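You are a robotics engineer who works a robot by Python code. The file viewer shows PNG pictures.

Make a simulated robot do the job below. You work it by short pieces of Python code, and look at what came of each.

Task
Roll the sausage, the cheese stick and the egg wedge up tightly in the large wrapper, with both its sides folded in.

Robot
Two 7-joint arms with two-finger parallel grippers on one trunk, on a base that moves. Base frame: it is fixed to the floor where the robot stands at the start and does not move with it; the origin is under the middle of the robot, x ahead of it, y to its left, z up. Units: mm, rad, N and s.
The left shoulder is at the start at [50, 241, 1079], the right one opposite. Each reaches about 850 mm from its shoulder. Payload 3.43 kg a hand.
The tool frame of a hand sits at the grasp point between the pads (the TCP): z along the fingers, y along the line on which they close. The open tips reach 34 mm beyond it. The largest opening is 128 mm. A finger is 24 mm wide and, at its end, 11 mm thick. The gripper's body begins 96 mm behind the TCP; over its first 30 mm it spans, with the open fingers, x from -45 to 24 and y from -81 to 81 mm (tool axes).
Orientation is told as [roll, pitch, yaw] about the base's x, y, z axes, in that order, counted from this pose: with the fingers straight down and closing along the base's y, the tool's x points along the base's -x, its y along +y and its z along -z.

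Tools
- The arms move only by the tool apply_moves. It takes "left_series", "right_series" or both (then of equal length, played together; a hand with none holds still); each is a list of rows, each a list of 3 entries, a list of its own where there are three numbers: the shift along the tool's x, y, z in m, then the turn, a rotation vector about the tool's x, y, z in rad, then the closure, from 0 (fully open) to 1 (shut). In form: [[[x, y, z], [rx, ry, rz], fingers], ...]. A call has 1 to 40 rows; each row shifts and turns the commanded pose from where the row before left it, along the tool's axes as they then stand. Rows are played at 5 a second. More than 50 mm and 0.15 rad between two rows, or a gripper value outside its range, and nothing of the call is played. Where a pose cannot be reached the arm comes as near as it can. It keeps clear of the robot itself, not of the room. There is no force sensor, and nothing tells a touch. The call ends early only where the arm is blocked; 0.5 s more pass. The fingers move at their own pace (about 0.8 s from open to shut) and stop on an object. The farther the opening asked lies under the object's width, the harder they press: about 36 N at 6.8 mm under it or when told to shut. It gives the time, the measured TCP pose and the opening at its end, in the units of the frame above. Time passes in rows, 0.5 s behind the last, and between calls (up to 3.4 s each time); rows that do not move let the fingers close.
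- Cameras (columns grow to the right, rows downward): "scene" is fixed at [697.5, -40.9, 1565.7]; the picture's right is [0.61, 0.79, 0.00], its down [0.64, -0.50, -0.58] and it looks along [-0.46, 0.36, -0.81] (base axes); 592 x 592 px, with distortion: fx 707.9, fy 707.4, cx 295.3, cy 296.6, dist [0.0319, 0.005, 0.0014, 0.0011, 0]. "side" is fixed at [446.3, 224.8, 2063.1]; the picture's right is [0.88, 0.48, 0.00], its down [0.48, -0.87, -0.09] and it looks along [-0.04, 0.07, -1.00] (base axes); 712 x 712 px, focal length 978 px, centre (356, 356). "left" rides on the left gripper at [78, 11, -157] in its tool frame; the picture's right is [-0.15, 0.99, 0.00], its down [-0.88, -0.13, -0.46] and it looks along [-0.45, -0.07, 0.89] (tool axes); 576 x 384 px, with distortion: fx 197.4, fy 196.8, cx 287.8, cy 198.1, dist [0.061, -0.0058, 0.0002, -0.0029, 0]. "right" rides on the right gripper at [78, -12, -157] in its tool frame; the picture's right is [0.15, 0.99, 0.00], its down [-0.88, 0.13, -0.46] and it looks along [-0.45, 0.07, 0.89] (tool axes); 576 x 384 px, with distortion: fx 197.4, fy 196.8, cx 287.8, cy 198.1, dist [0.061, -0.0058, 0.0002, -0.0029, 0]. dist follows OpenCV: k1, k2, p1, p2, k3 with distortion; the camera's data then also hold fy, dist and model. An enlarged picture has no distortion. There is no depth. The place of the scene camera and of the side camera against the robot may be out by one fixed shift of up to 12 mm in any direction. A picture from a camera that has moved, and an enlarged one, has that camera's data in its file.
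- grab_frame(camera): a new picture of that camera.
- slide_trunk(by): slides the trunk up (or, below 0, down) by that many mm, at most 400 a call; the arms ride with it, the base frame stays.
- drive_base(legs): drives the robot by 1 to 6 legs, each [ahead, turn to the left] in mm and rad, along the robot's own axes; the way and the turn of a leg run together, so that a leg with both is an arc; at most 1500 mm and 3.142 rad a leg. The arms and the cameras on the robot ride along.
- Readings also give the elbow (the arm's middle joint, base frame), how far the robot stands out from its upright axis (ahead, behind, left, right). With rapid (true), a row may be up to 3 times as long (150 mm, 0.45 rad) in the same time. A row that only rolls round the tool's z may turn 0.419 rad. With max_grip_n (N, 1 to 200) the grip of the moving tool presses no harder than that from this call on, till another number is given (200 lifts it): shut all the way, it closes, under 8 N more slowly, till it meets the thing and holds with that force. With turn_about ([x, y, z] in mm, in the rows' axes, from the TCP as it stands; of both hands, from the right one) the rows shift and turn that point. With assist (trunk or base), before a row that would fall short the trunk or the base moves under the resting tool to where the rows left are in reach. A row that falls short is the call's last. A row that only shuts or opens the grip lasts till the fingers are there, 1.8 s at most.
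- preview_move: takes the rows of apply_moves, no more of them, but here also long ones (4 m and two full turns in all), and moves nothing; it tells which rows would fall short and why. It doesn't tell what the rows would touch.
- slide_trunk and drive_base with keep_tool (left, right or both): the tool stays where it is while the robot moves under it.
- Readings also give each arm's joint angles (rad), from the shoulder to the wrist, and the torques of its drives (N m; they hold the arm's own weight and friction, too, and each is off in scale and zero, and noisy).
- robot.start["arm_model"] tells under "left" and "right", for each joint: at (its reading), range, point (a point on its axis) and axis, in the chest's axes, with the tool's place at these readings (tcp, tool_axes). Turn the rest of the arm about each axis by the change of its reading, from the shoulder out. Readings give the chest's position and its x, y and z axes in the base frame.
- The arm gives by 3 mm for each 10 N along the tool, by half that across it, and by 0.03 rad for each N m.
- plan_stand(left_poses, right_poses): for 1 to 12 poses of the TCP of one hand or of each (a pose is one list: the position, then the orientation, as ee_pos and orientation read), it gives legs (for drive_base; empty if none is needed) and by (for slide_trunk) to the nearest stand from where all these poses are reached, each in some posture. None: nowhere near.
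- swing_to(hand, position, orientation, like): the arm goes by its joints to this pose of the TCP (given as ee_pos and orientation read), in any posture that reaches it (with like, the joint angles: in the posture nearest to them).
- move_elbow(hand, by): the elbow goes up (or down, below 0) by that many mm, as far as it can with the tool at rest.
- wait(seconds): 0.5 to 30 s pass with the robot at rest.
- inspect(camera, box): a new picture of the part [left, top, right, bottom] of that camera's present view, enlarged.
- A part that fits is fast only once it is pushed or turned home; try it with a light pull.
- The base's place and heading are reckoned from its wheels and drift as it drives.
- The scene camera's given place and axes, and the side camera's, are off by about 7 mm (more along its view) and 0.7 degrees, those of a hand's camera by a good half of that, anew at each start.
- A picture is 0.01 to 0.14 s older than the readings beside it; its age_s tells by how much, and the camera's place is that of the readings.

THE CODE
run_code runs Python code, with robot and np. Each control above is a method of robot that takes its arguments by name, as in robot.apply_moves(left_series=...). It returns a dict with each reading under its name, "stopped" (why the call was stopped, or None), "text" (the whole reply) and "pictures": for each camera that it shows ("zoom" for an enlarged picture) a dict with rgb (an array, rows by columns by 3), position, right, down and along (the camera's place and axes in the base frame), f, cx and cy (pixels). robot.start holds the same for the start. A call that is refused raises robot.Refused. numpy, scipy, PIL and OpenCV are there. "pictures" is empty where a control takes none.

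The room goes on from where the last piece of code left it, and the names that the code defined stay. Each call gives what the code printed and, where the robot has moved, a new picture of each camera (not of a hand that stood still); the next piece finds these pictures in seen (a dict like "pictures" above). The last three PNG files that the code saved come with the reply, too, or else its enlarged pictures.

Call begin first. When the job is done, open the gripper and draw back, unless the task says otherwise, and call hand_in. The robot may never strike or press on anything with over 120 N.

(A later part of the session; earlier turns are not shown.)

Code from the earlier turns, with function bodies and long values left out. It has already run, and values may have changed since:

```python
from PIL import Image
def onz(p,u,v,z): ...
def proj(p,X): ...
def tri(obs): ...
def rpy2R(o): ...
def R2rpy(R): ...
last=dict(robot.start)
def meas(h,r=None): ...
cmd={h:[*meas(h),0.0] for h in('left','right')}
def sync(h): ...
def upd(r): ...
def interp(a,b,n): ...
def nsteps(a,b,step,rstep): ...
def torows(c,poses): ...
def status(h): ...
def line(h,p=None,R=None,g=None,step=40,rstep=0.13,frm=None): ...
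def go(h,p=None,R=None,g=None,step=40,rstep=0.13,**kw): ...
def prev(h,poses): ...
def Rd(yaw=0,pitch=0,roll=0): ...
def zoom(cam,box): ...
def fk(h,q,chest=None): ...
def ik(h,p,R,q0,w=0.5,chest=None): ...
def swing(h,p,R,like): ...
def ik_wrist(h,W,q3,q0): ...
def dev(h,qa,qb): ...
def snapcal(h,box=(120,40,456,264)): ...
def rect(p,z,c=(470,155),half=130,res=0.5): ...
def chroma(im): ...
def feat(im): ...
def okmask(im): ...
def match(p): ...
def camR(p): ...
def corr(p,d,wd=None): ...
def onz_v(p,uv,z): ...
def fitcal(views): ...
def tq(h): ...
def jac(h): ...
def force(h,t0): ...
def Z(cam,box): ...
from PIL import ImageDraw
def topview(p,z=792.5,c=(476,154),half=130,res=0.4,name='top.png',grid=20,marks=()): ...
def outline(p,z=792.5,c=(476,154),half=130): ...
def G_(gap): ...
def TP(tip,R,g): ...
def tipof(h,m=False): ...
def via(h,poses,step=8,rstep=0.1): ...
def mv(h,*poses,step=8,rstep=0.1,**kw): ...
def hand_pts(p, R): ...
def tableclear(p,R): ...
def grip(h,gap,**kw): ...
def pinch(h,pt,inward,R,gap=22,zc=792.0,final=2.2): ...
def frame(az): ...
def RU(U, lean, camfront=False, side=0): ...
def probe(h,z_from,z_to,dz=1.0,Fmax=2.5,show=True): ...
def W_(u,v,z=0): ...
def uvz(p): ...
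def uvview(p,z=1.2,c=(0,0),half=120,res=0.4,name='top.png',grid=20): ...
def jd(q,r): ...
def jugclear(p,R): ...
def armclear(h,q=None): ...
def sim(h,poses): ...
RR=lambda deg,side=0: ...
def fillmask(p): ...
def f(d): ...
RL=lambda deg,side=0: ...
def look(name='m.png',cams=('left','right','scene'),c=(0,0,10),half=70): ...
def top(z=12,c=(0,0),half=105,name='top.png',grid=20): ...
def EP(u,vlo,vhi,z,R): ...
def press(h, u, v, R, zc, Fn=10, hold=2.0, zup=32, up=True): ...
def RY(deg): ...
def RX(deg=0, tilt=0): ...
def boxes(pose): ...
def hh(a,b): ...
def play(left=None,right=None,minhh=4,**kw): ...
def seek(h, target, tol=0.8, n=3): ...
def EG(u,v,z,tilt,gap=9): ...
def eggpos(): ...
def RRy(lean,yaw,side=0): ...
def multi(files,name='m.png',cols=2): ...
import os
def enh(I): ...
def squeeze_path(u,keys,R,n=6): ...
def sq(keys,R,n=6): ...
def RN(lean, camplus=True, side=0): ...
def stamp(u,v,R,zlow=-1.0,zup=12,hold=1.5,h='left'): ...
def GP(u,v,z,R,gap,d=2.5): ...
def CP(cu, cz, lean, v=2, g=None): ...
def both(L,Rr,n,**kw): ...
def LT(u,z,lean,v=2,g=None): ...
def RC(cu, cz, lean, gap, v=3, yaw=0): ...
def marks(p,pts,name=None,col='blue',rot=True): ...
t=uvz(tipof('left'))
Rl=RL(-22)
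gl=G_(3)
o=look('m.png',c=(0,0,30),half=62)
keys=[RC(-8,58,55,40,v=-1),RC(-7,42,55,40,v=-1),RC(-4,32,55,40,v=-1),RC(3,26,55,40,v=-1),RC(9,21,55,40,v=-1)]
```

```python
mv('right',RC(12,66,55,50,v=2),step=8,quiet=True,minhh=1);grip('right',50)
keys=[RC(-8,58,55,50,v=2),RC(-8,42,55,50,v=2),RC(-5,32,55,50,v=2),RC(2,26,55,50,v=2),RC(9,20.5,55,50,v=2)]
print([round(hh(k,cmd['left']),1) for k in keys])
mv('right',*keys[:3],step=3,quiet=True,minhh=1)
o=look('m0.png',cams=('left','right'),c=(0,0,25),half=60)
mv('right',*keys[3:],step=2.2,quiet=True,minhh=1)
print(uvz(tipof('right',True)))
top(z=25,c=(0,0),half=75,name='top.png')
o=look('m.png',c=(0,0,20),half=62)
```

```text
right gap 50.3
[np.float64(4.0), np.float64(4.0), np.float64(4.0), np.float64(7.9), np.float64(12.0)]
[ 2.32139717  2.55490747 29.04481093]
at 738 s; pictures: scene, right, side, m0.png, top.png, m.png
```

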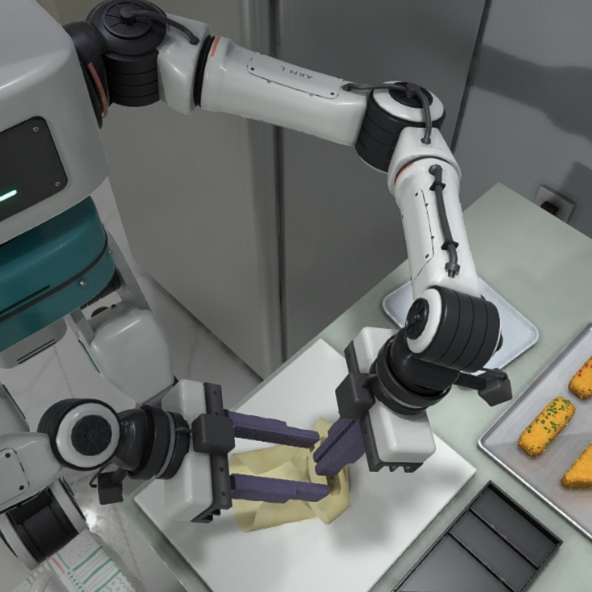

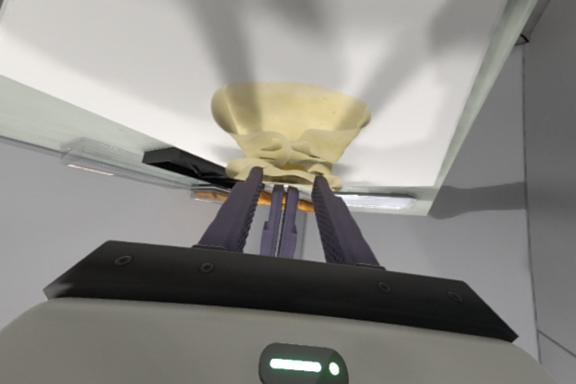

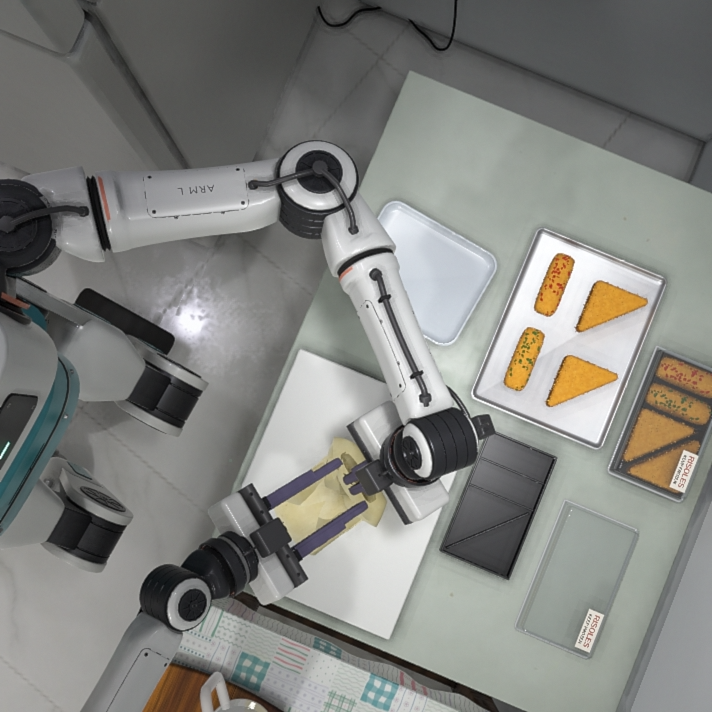

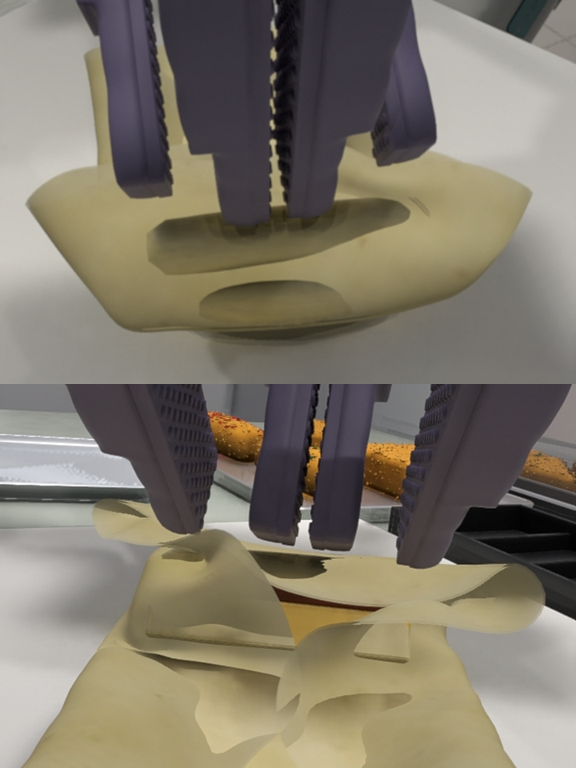

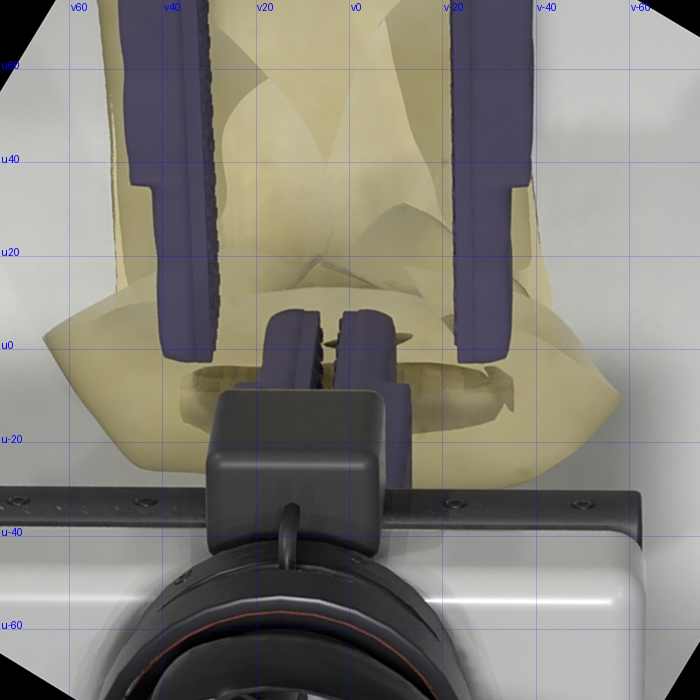

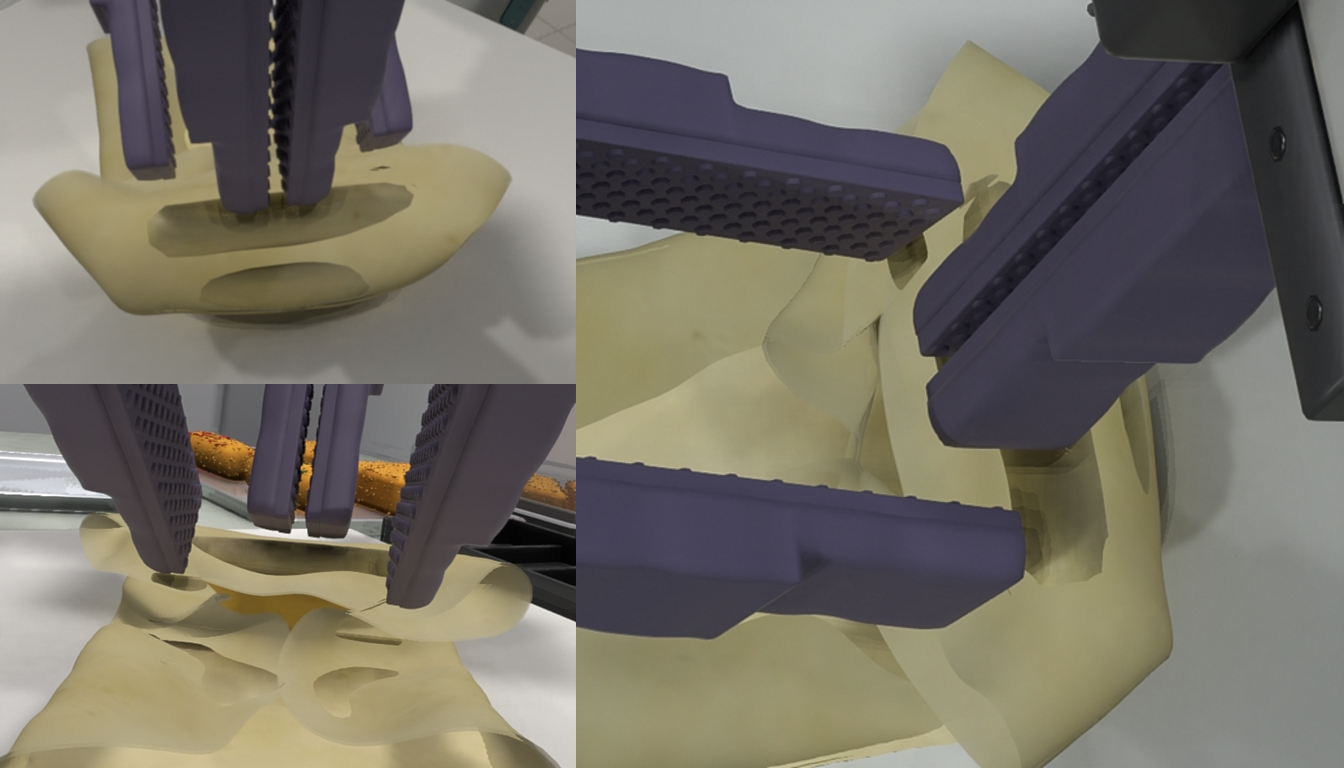

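```python
t=uvz(tipof('left'));print(t)
Rl=RL(-22)
both([TP(W_(t[0]+3.5,2.5,t[2]+0.2),Rl,gl),TP(W_(t[0]+7,2.5,t[2]+0.9),Rl,gl)],[RC(12.5,20.8,55,50,v=2),RC(16,19,55,50,v=2)],8,quiet=True,minhh=1)
print(uvz(tipof('left',True)),uvz(tipof('right',True)))
top(z=25,c=(0,0),half=75,name='top.png')
o=look('m.png',c=(0,0,20),half=58)
```

```text
[-1.5  2.5 33.8]
[ 2.6240718   2.89919973 35.1881058 ] [10.86293928  2.35422499 28.51688997]
at 740 s; pictures: scene, right, left, side, top.png, m.png
```

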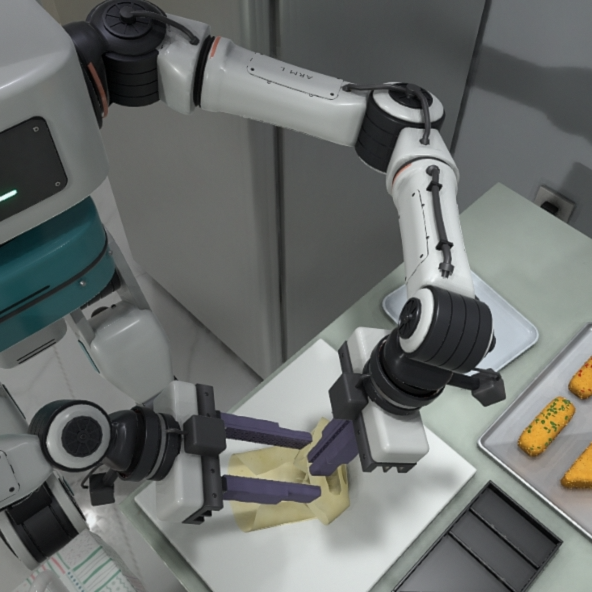

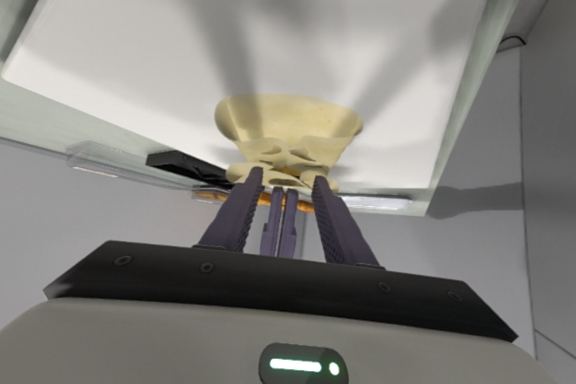

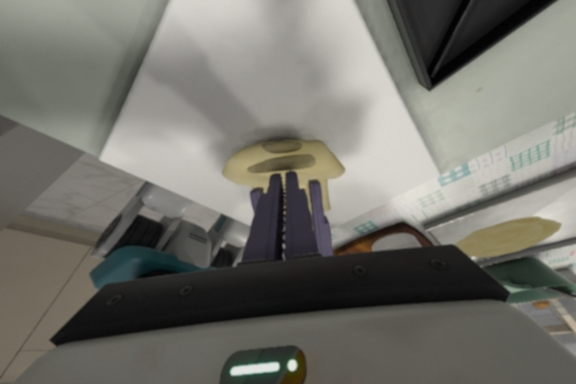

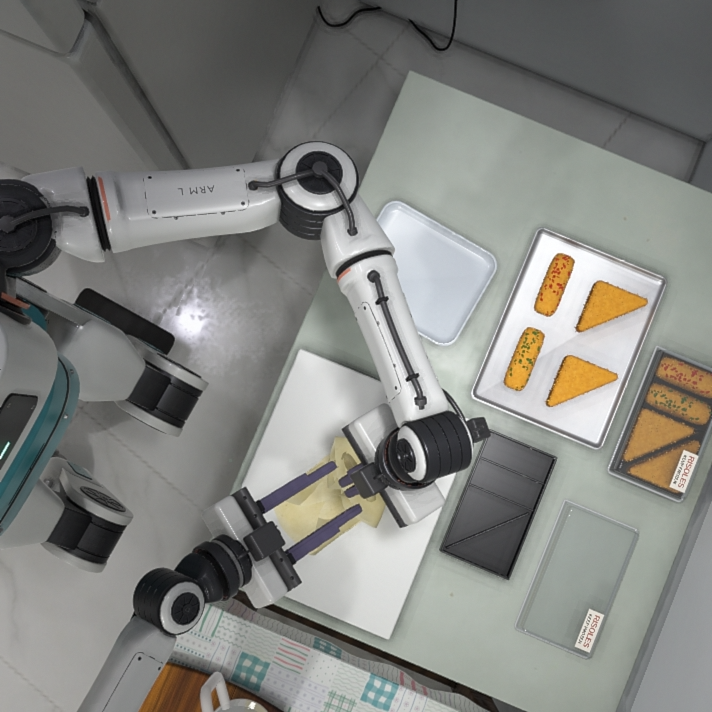

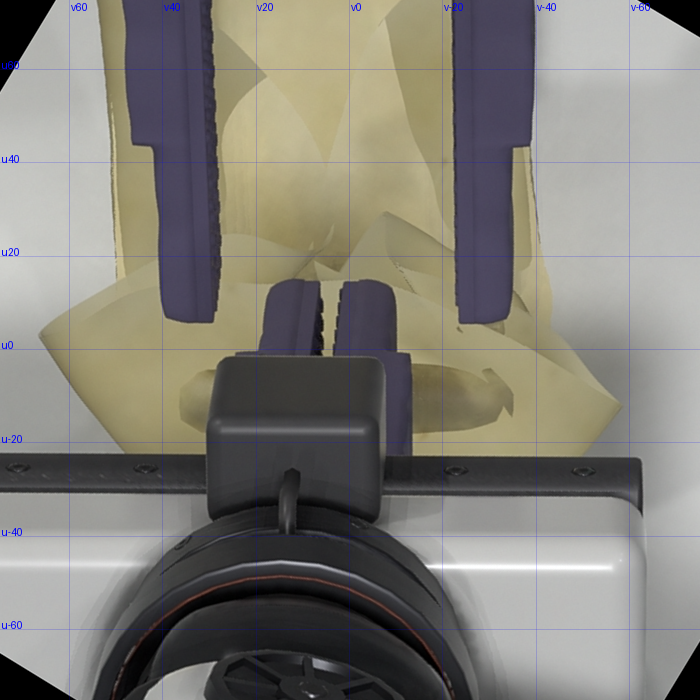

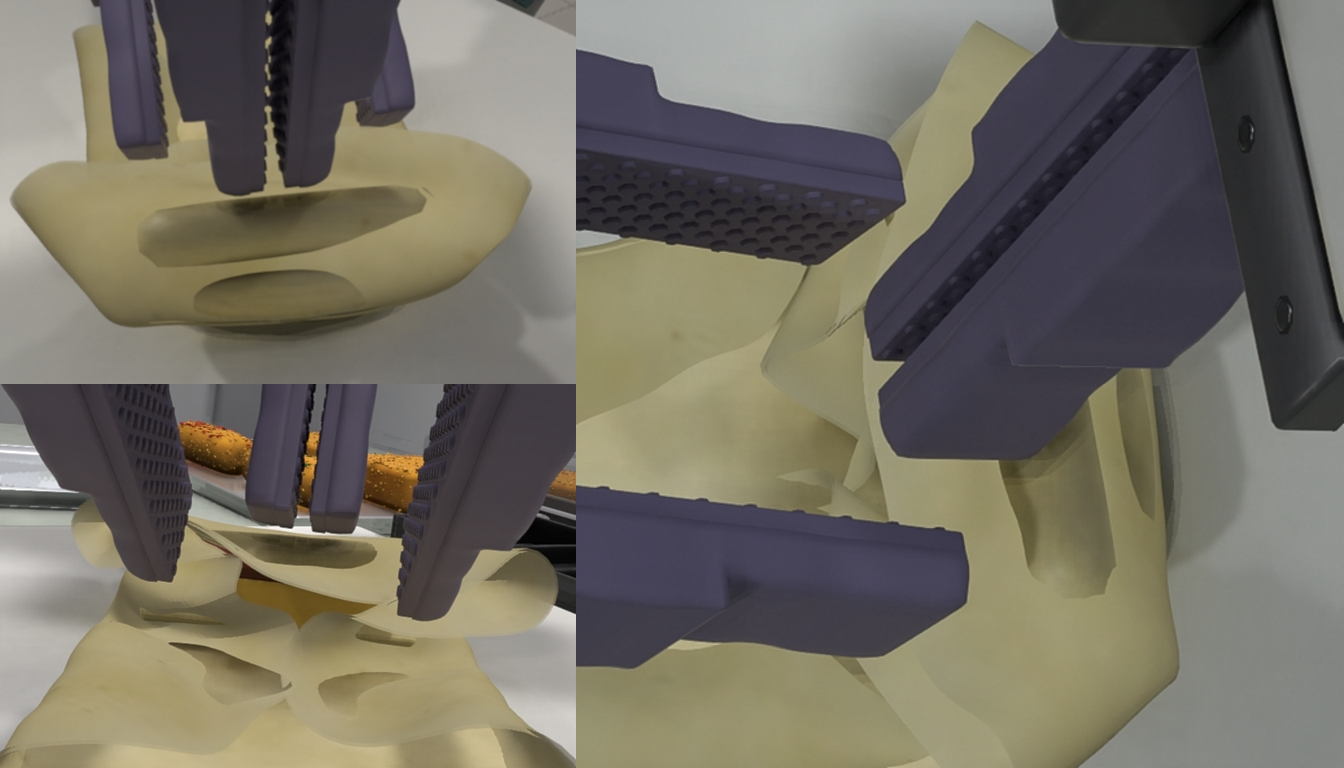

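```python
mv('right',RC(24,30,55,50,v=2),RC(60,45,45,50,v=2),step=4,quiet=True,minhh=1)
upd(robot.wait(seconds=1))
o=look('m0.png',cams=('left','right'),c=(0,0,20),half=62)
t=uvz(tipof('left'))
mv('left',TP(W_(t[0]-6,2.5,t[2]+10),Rl,gl),step=2.5,quiet=True)
upd(robot.wait(seconds=1))
o=look('m1.png',cams=('left','right'),c=(0,0,20),half=62)
multi(['m0.png','m1.png'])
```

```text
at 748 s; pictures: scene, right, left, side, m.png
```

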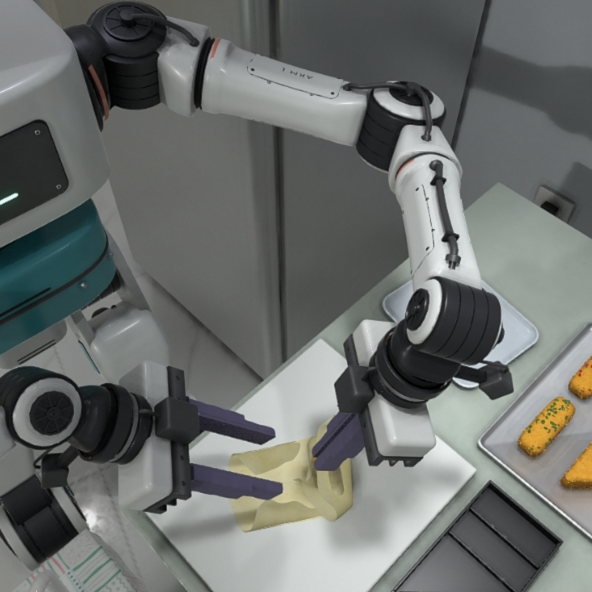

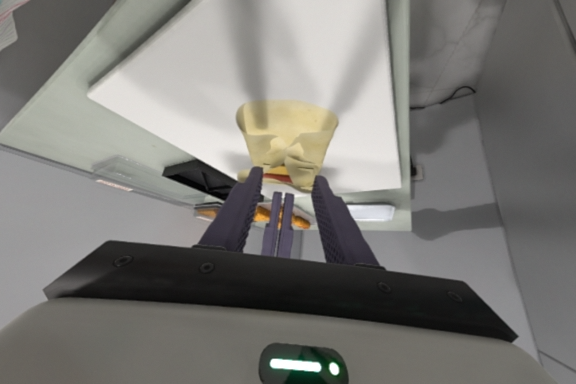

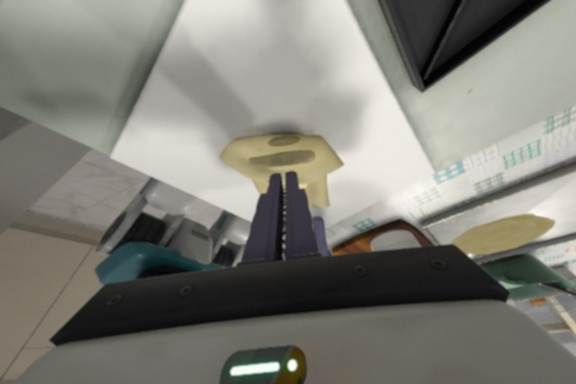

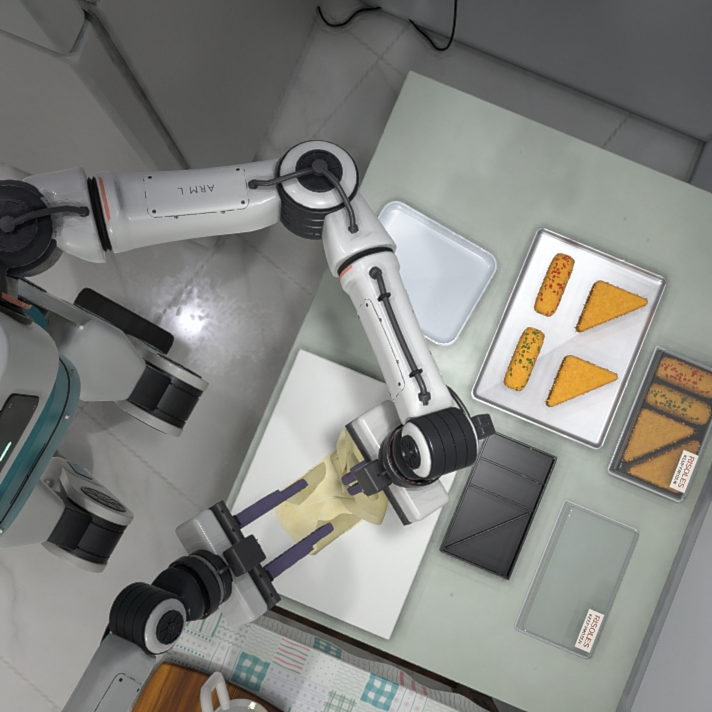

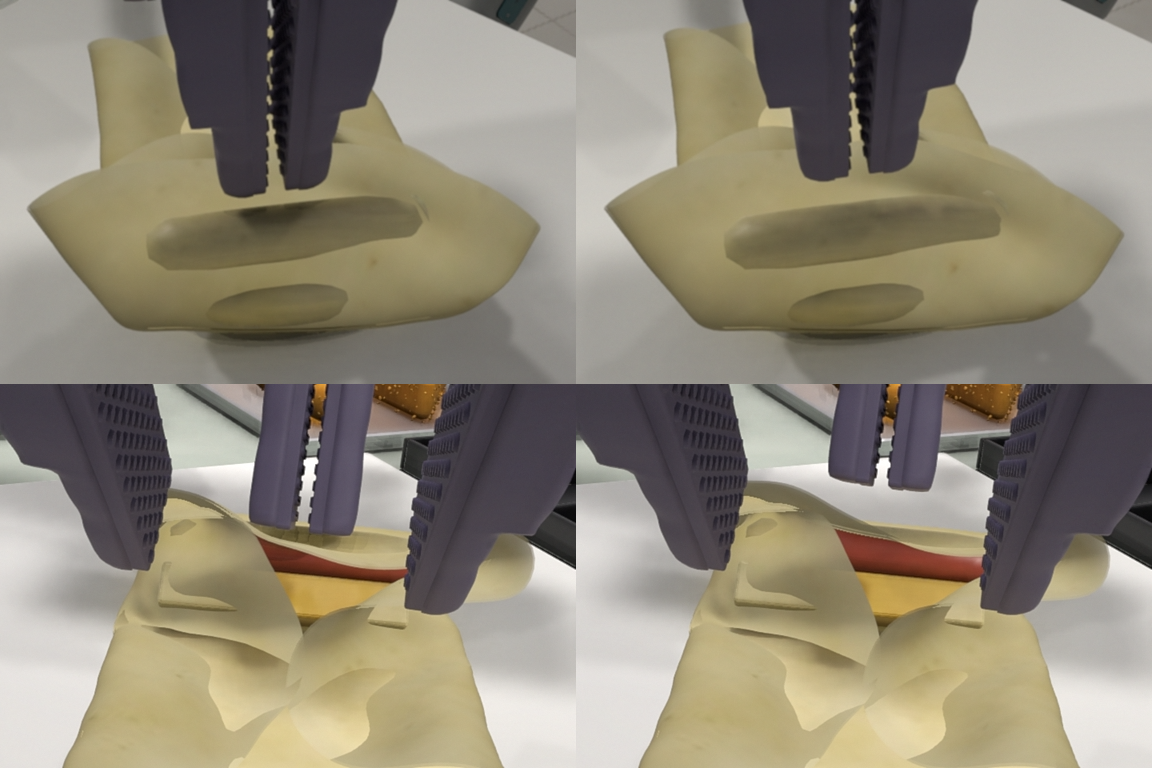

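```python
mv('right',RC(20,50,55,50,v=2),RC(-6,46,55,50,v=2),RC(-6,37,55,50,v=2),step=5,quiet=True,minhh=1)
mv('left',TP(W_(-40,2.5,58),RL(-28),gl),TP(W_(-75,2,45),RL(-32),G_(70)),step=6,quiet=True,minhh=1)
top(z=22,c=(0,0),half=75,name='top.png')
o=look('m.png',c=(-8,0,18),half=62)
```

```text
at 755 s; pictures: scene, right, left, side, top.png, m.png
```

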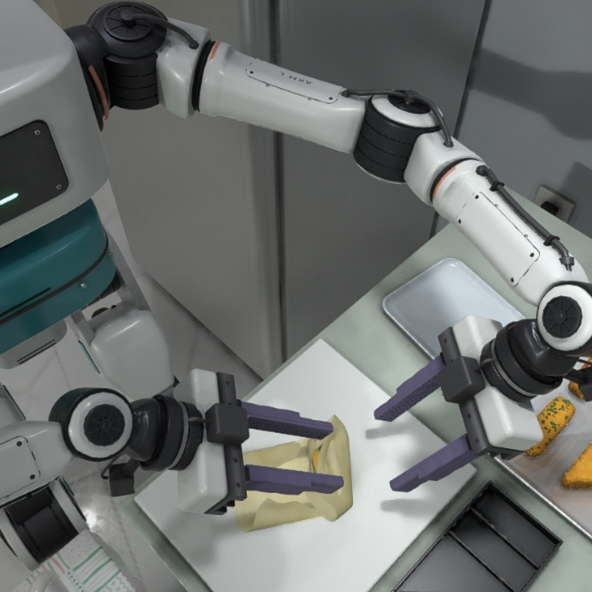

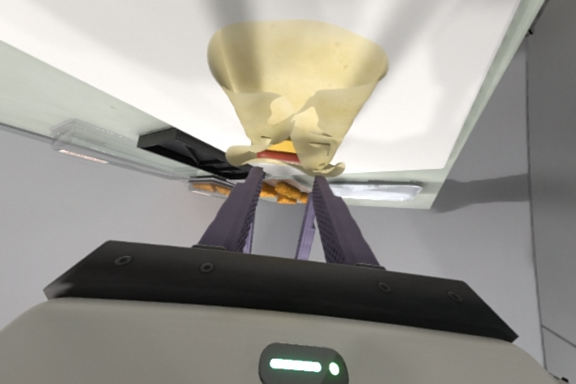

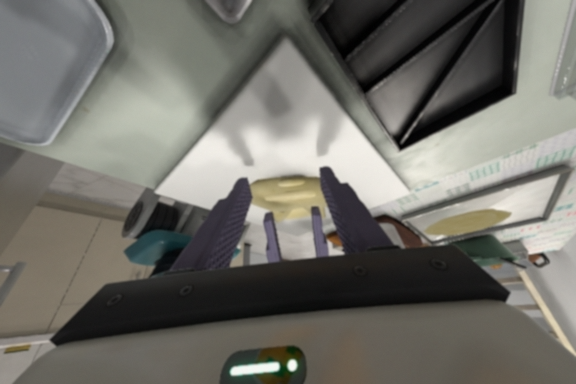

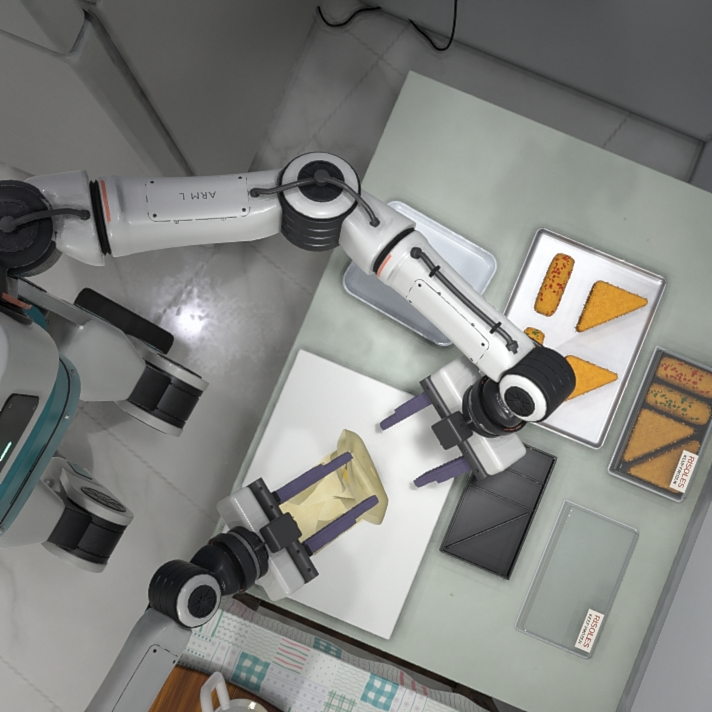

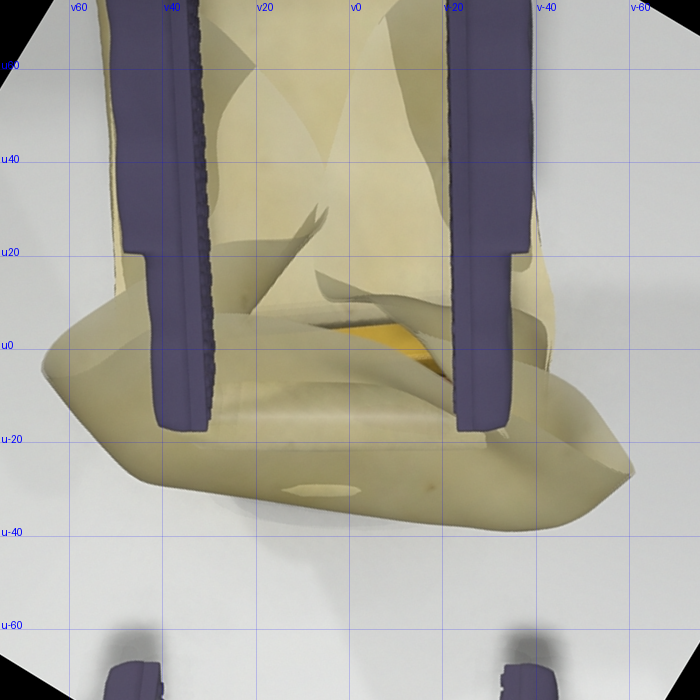

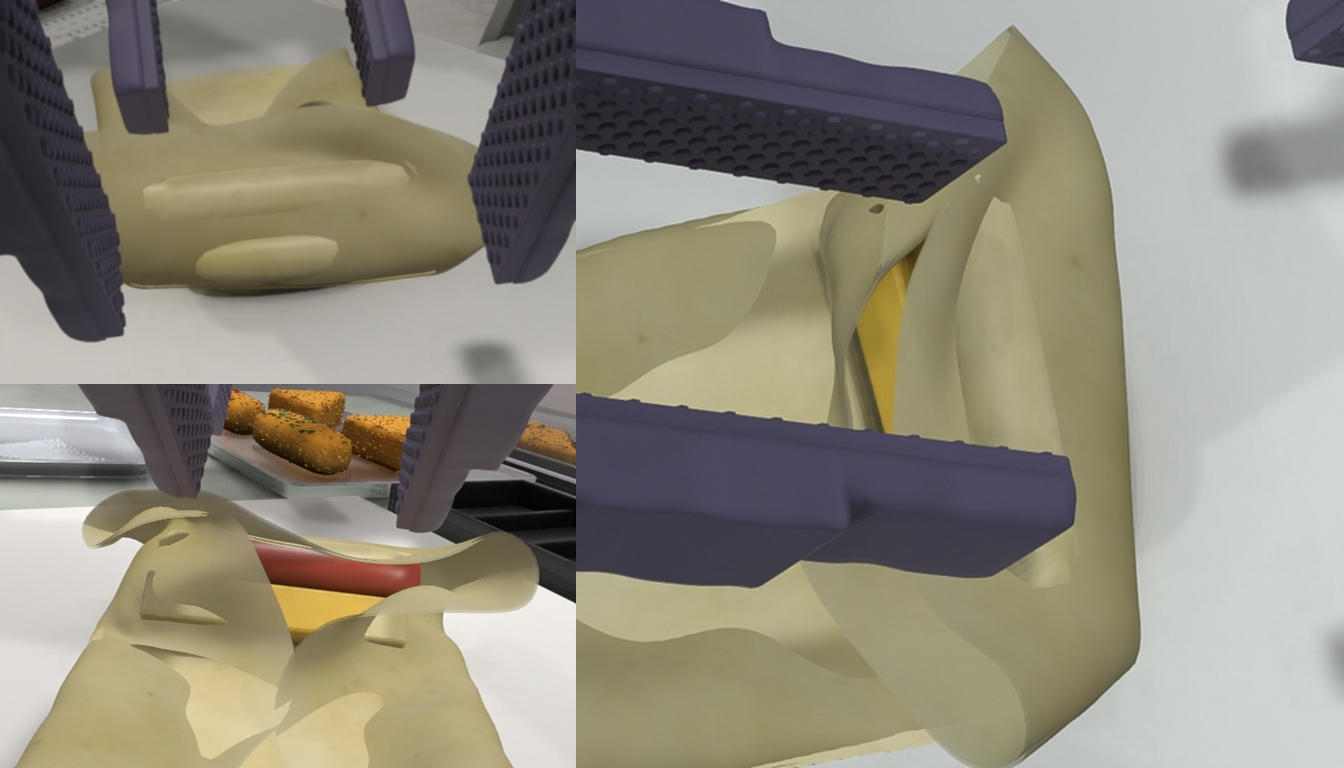

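```python
mv('right',RC(15,52,55,50,v=2),step=5,quiet=True,minhh=1)
gl=G_(16)
def LC(cu,cz,lean,v=-2,gap=16):
    a=np.radians(-lean)
    return TP(W_(cu-12*np.cos(a)+1.5,v,cz-12*np.sin(a)+1.3),RL(lean),G_(gap))
keys=[LC(-48,25,-14),LC(-43,7,-14),LC(-37,7,-14),LC(-30,10.5,-14),LC(-24,14.5,-14)]
print([round(hh(k,cmd['right']),1) for k in keys])
mv('left',keys[0],step=8,quiet=True);grip('left',16)
mv('left',keys[1],step=4,quiet=True)
print(uvz(tipof('left',True)))
mv('left',*keys[2:],step=2,quiet=True)
print(uvz(tipof('left',True)))
top(z=22,c=(0,0),half=75,name='top.png')
o=look('m.png',c=(-8,0,18),half=62)
```

```text
[np.float64(56.3), np.float64(55.8), np.float64(50.0), np.float64(42.3), np.float64(35.5)]
left gap 16.3
[-55.30388369  -2.93205983   4.69080469]
[-37.25106707  -1.40045544  10.49080469]
at 762 s; pictures: scene, right, left, side, top.png, m.png
```

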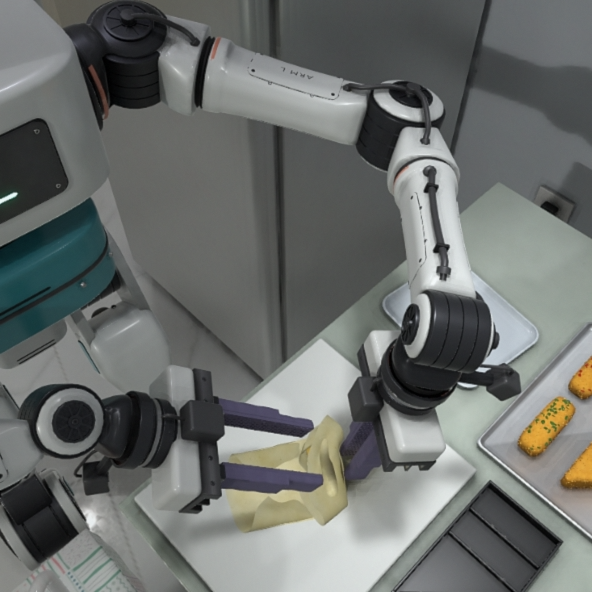

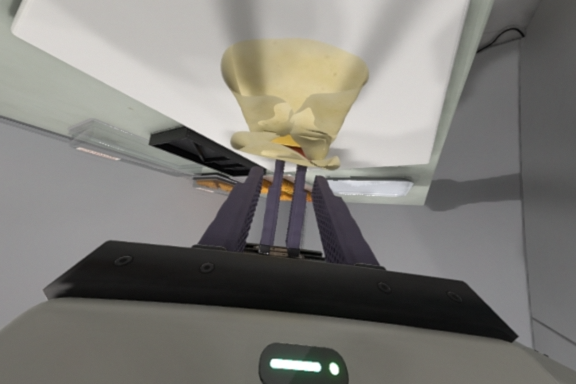

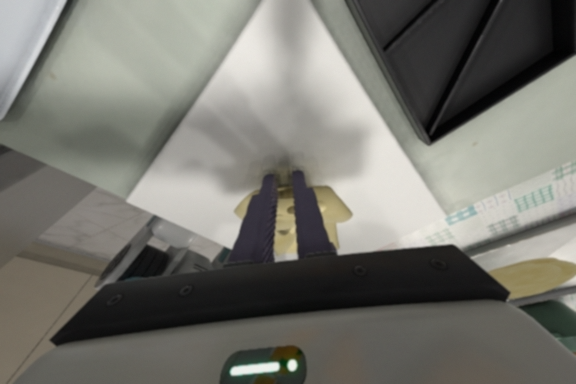

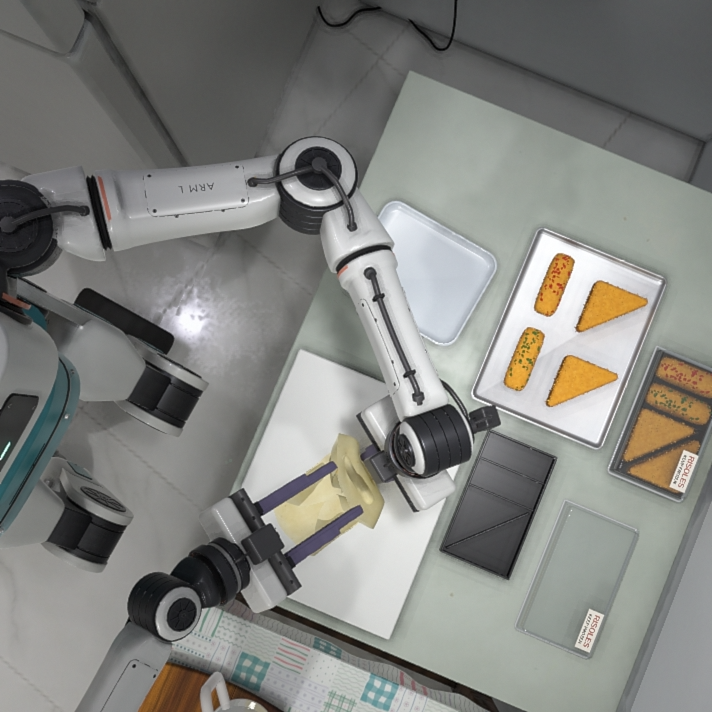

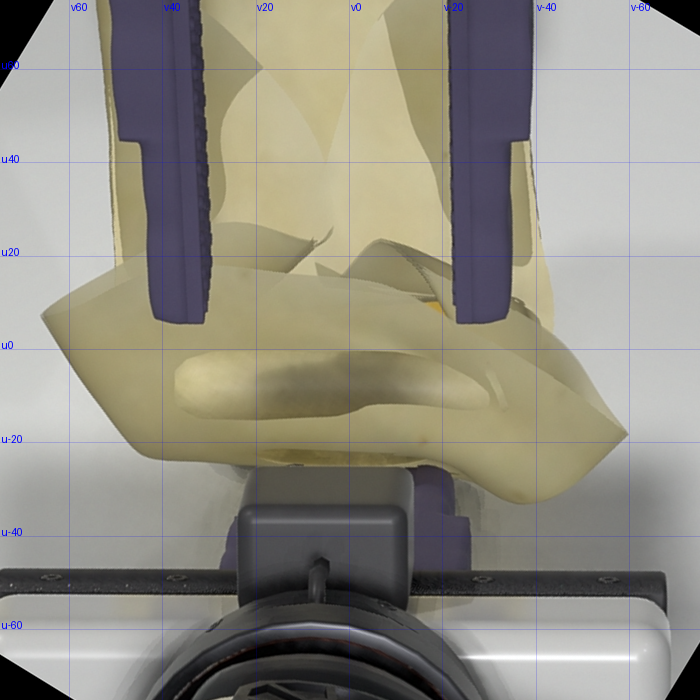

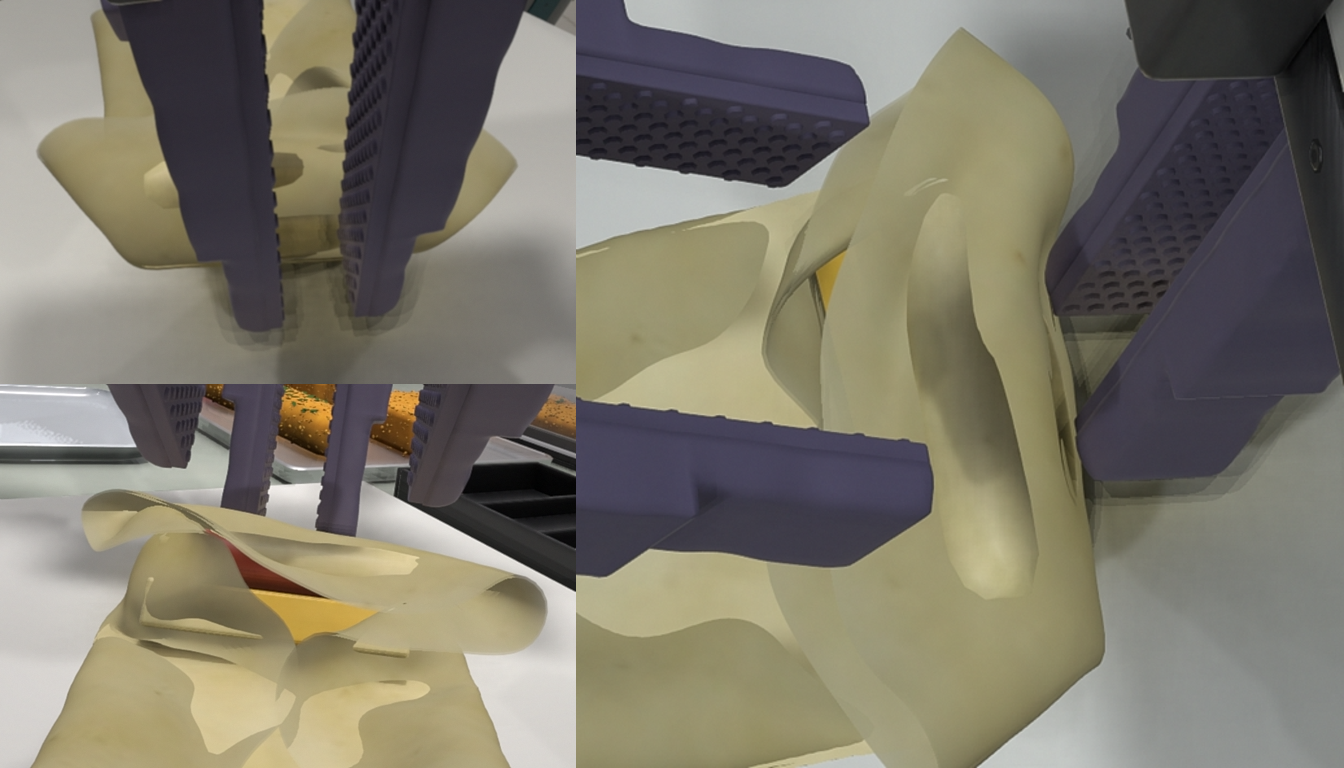

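```python
mv('left',LC(-37,11,-14),LC(-39,9,-14,v=-13,gap=26),step=3,quiet=True);grip('left',26)
mv('left',LC(-33,10.5,-14,v=-13,gap=26),LC(-25,15,-14,v=-13,gap=26),LC(-20,21,-14,v=-13,gap=26),step=2,quiet=True)
print(uvz(tipof('left',True)))
top(z=22,c=(0,0),half=75,name='top.png')
o=look('m.png',c=(-3,0,18),half=62)
```

```text
left gap 26.3
[-33.29274705 -12.83986234  18.59080469]
at 768 s; pictures: scene, left, side, top.png, m.png
```

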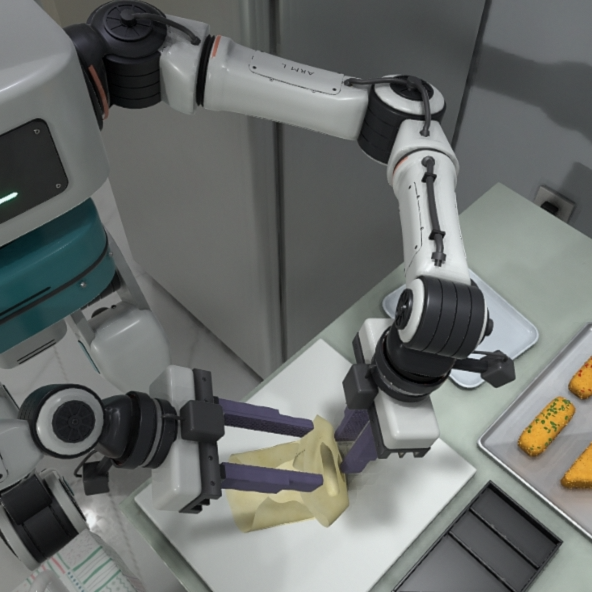

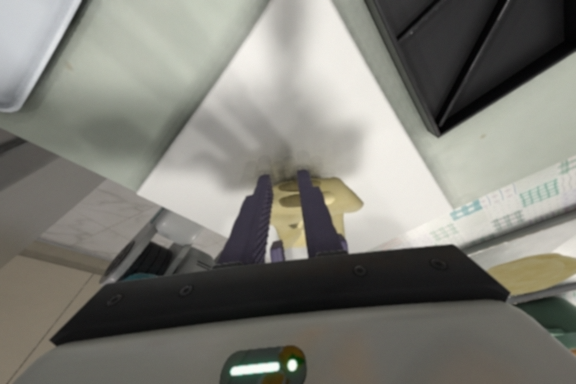

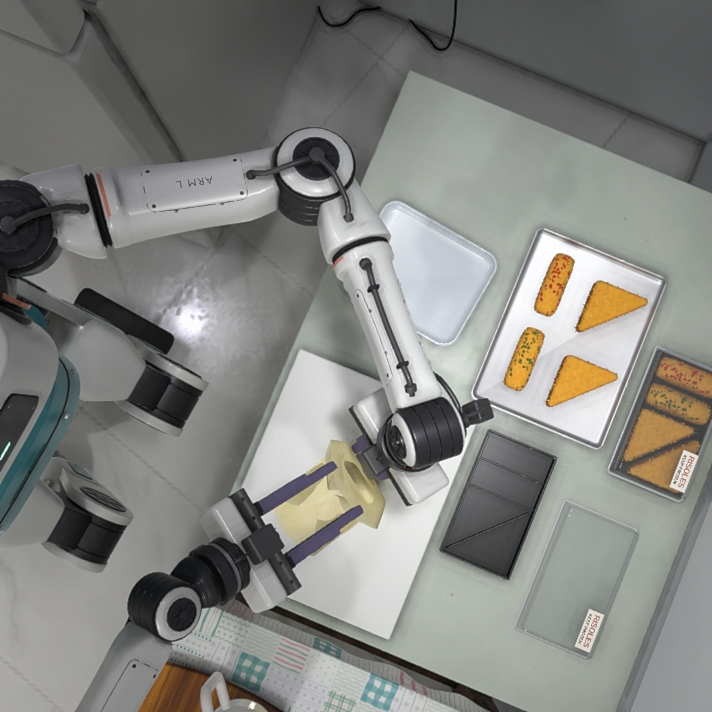

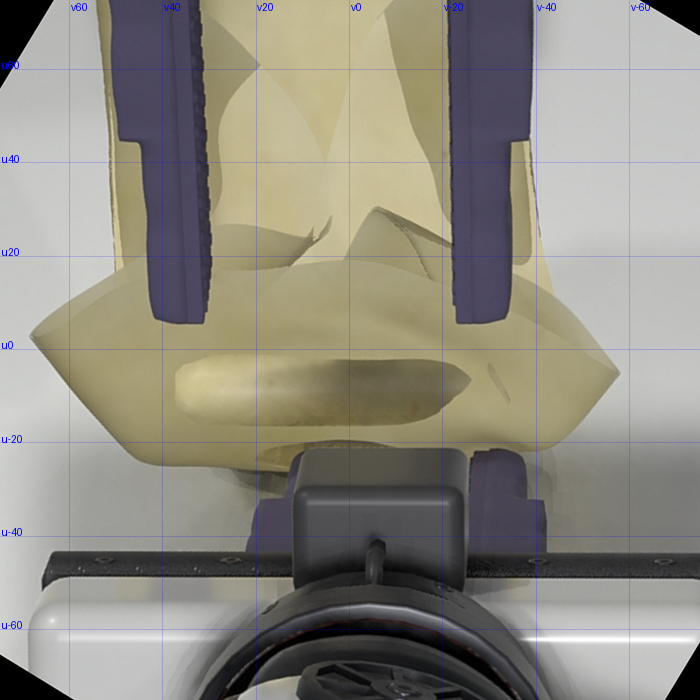

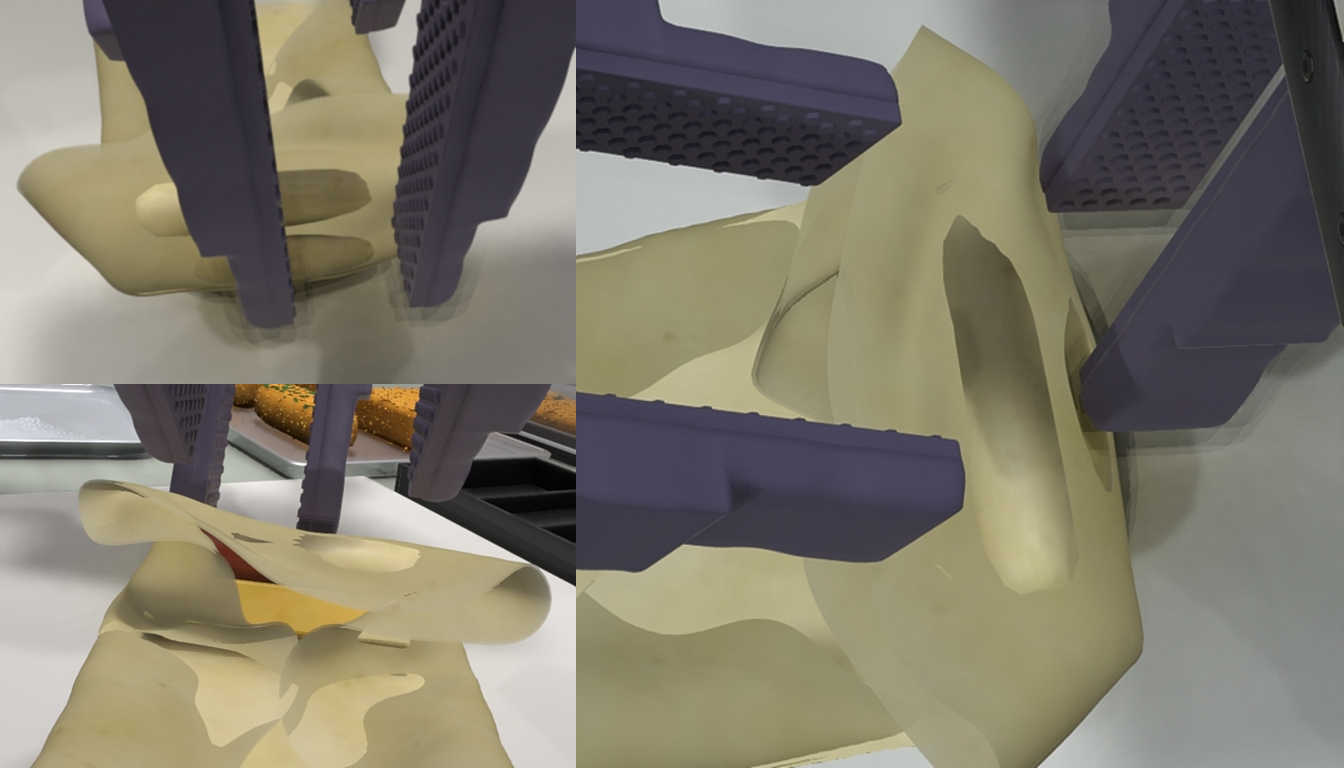

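```python
keys=[RC(21,46,47,40,v=3),RC(19.5,30,47,40,v=3),RC(18,21,47,40,v=3),RC(15.5,15.5,47,40,v=3)]
print([round(hh(k,cmd['left']),1) for k in keys])
mv('right',keys[0],step=5,quiet=True);grip('right',40)
t0=tq('right')
mv('right',*keys[1:],step=2.2,quiet=True)
print(uvz(tipof('right',True)),uvz(tipof('right')),force('right',t0))
top(z=22,c=(0,0),half=75,name='top.png')
o=look('m.png',c=(0,0,18),half=62)
```

```text
[np.float64(23.7), np.float64(18.4), np.float64(14.7), np.float64(11.0)]
right gap 40.1
[ 8.26443003  1.75612024 23.5555513 ] [ 7.31601968  3.         24.27624442] [ 0.20307298  1.67765841 -0.94559234]
at 772 s; pictures: scene, right, side, top.png, m.png
```

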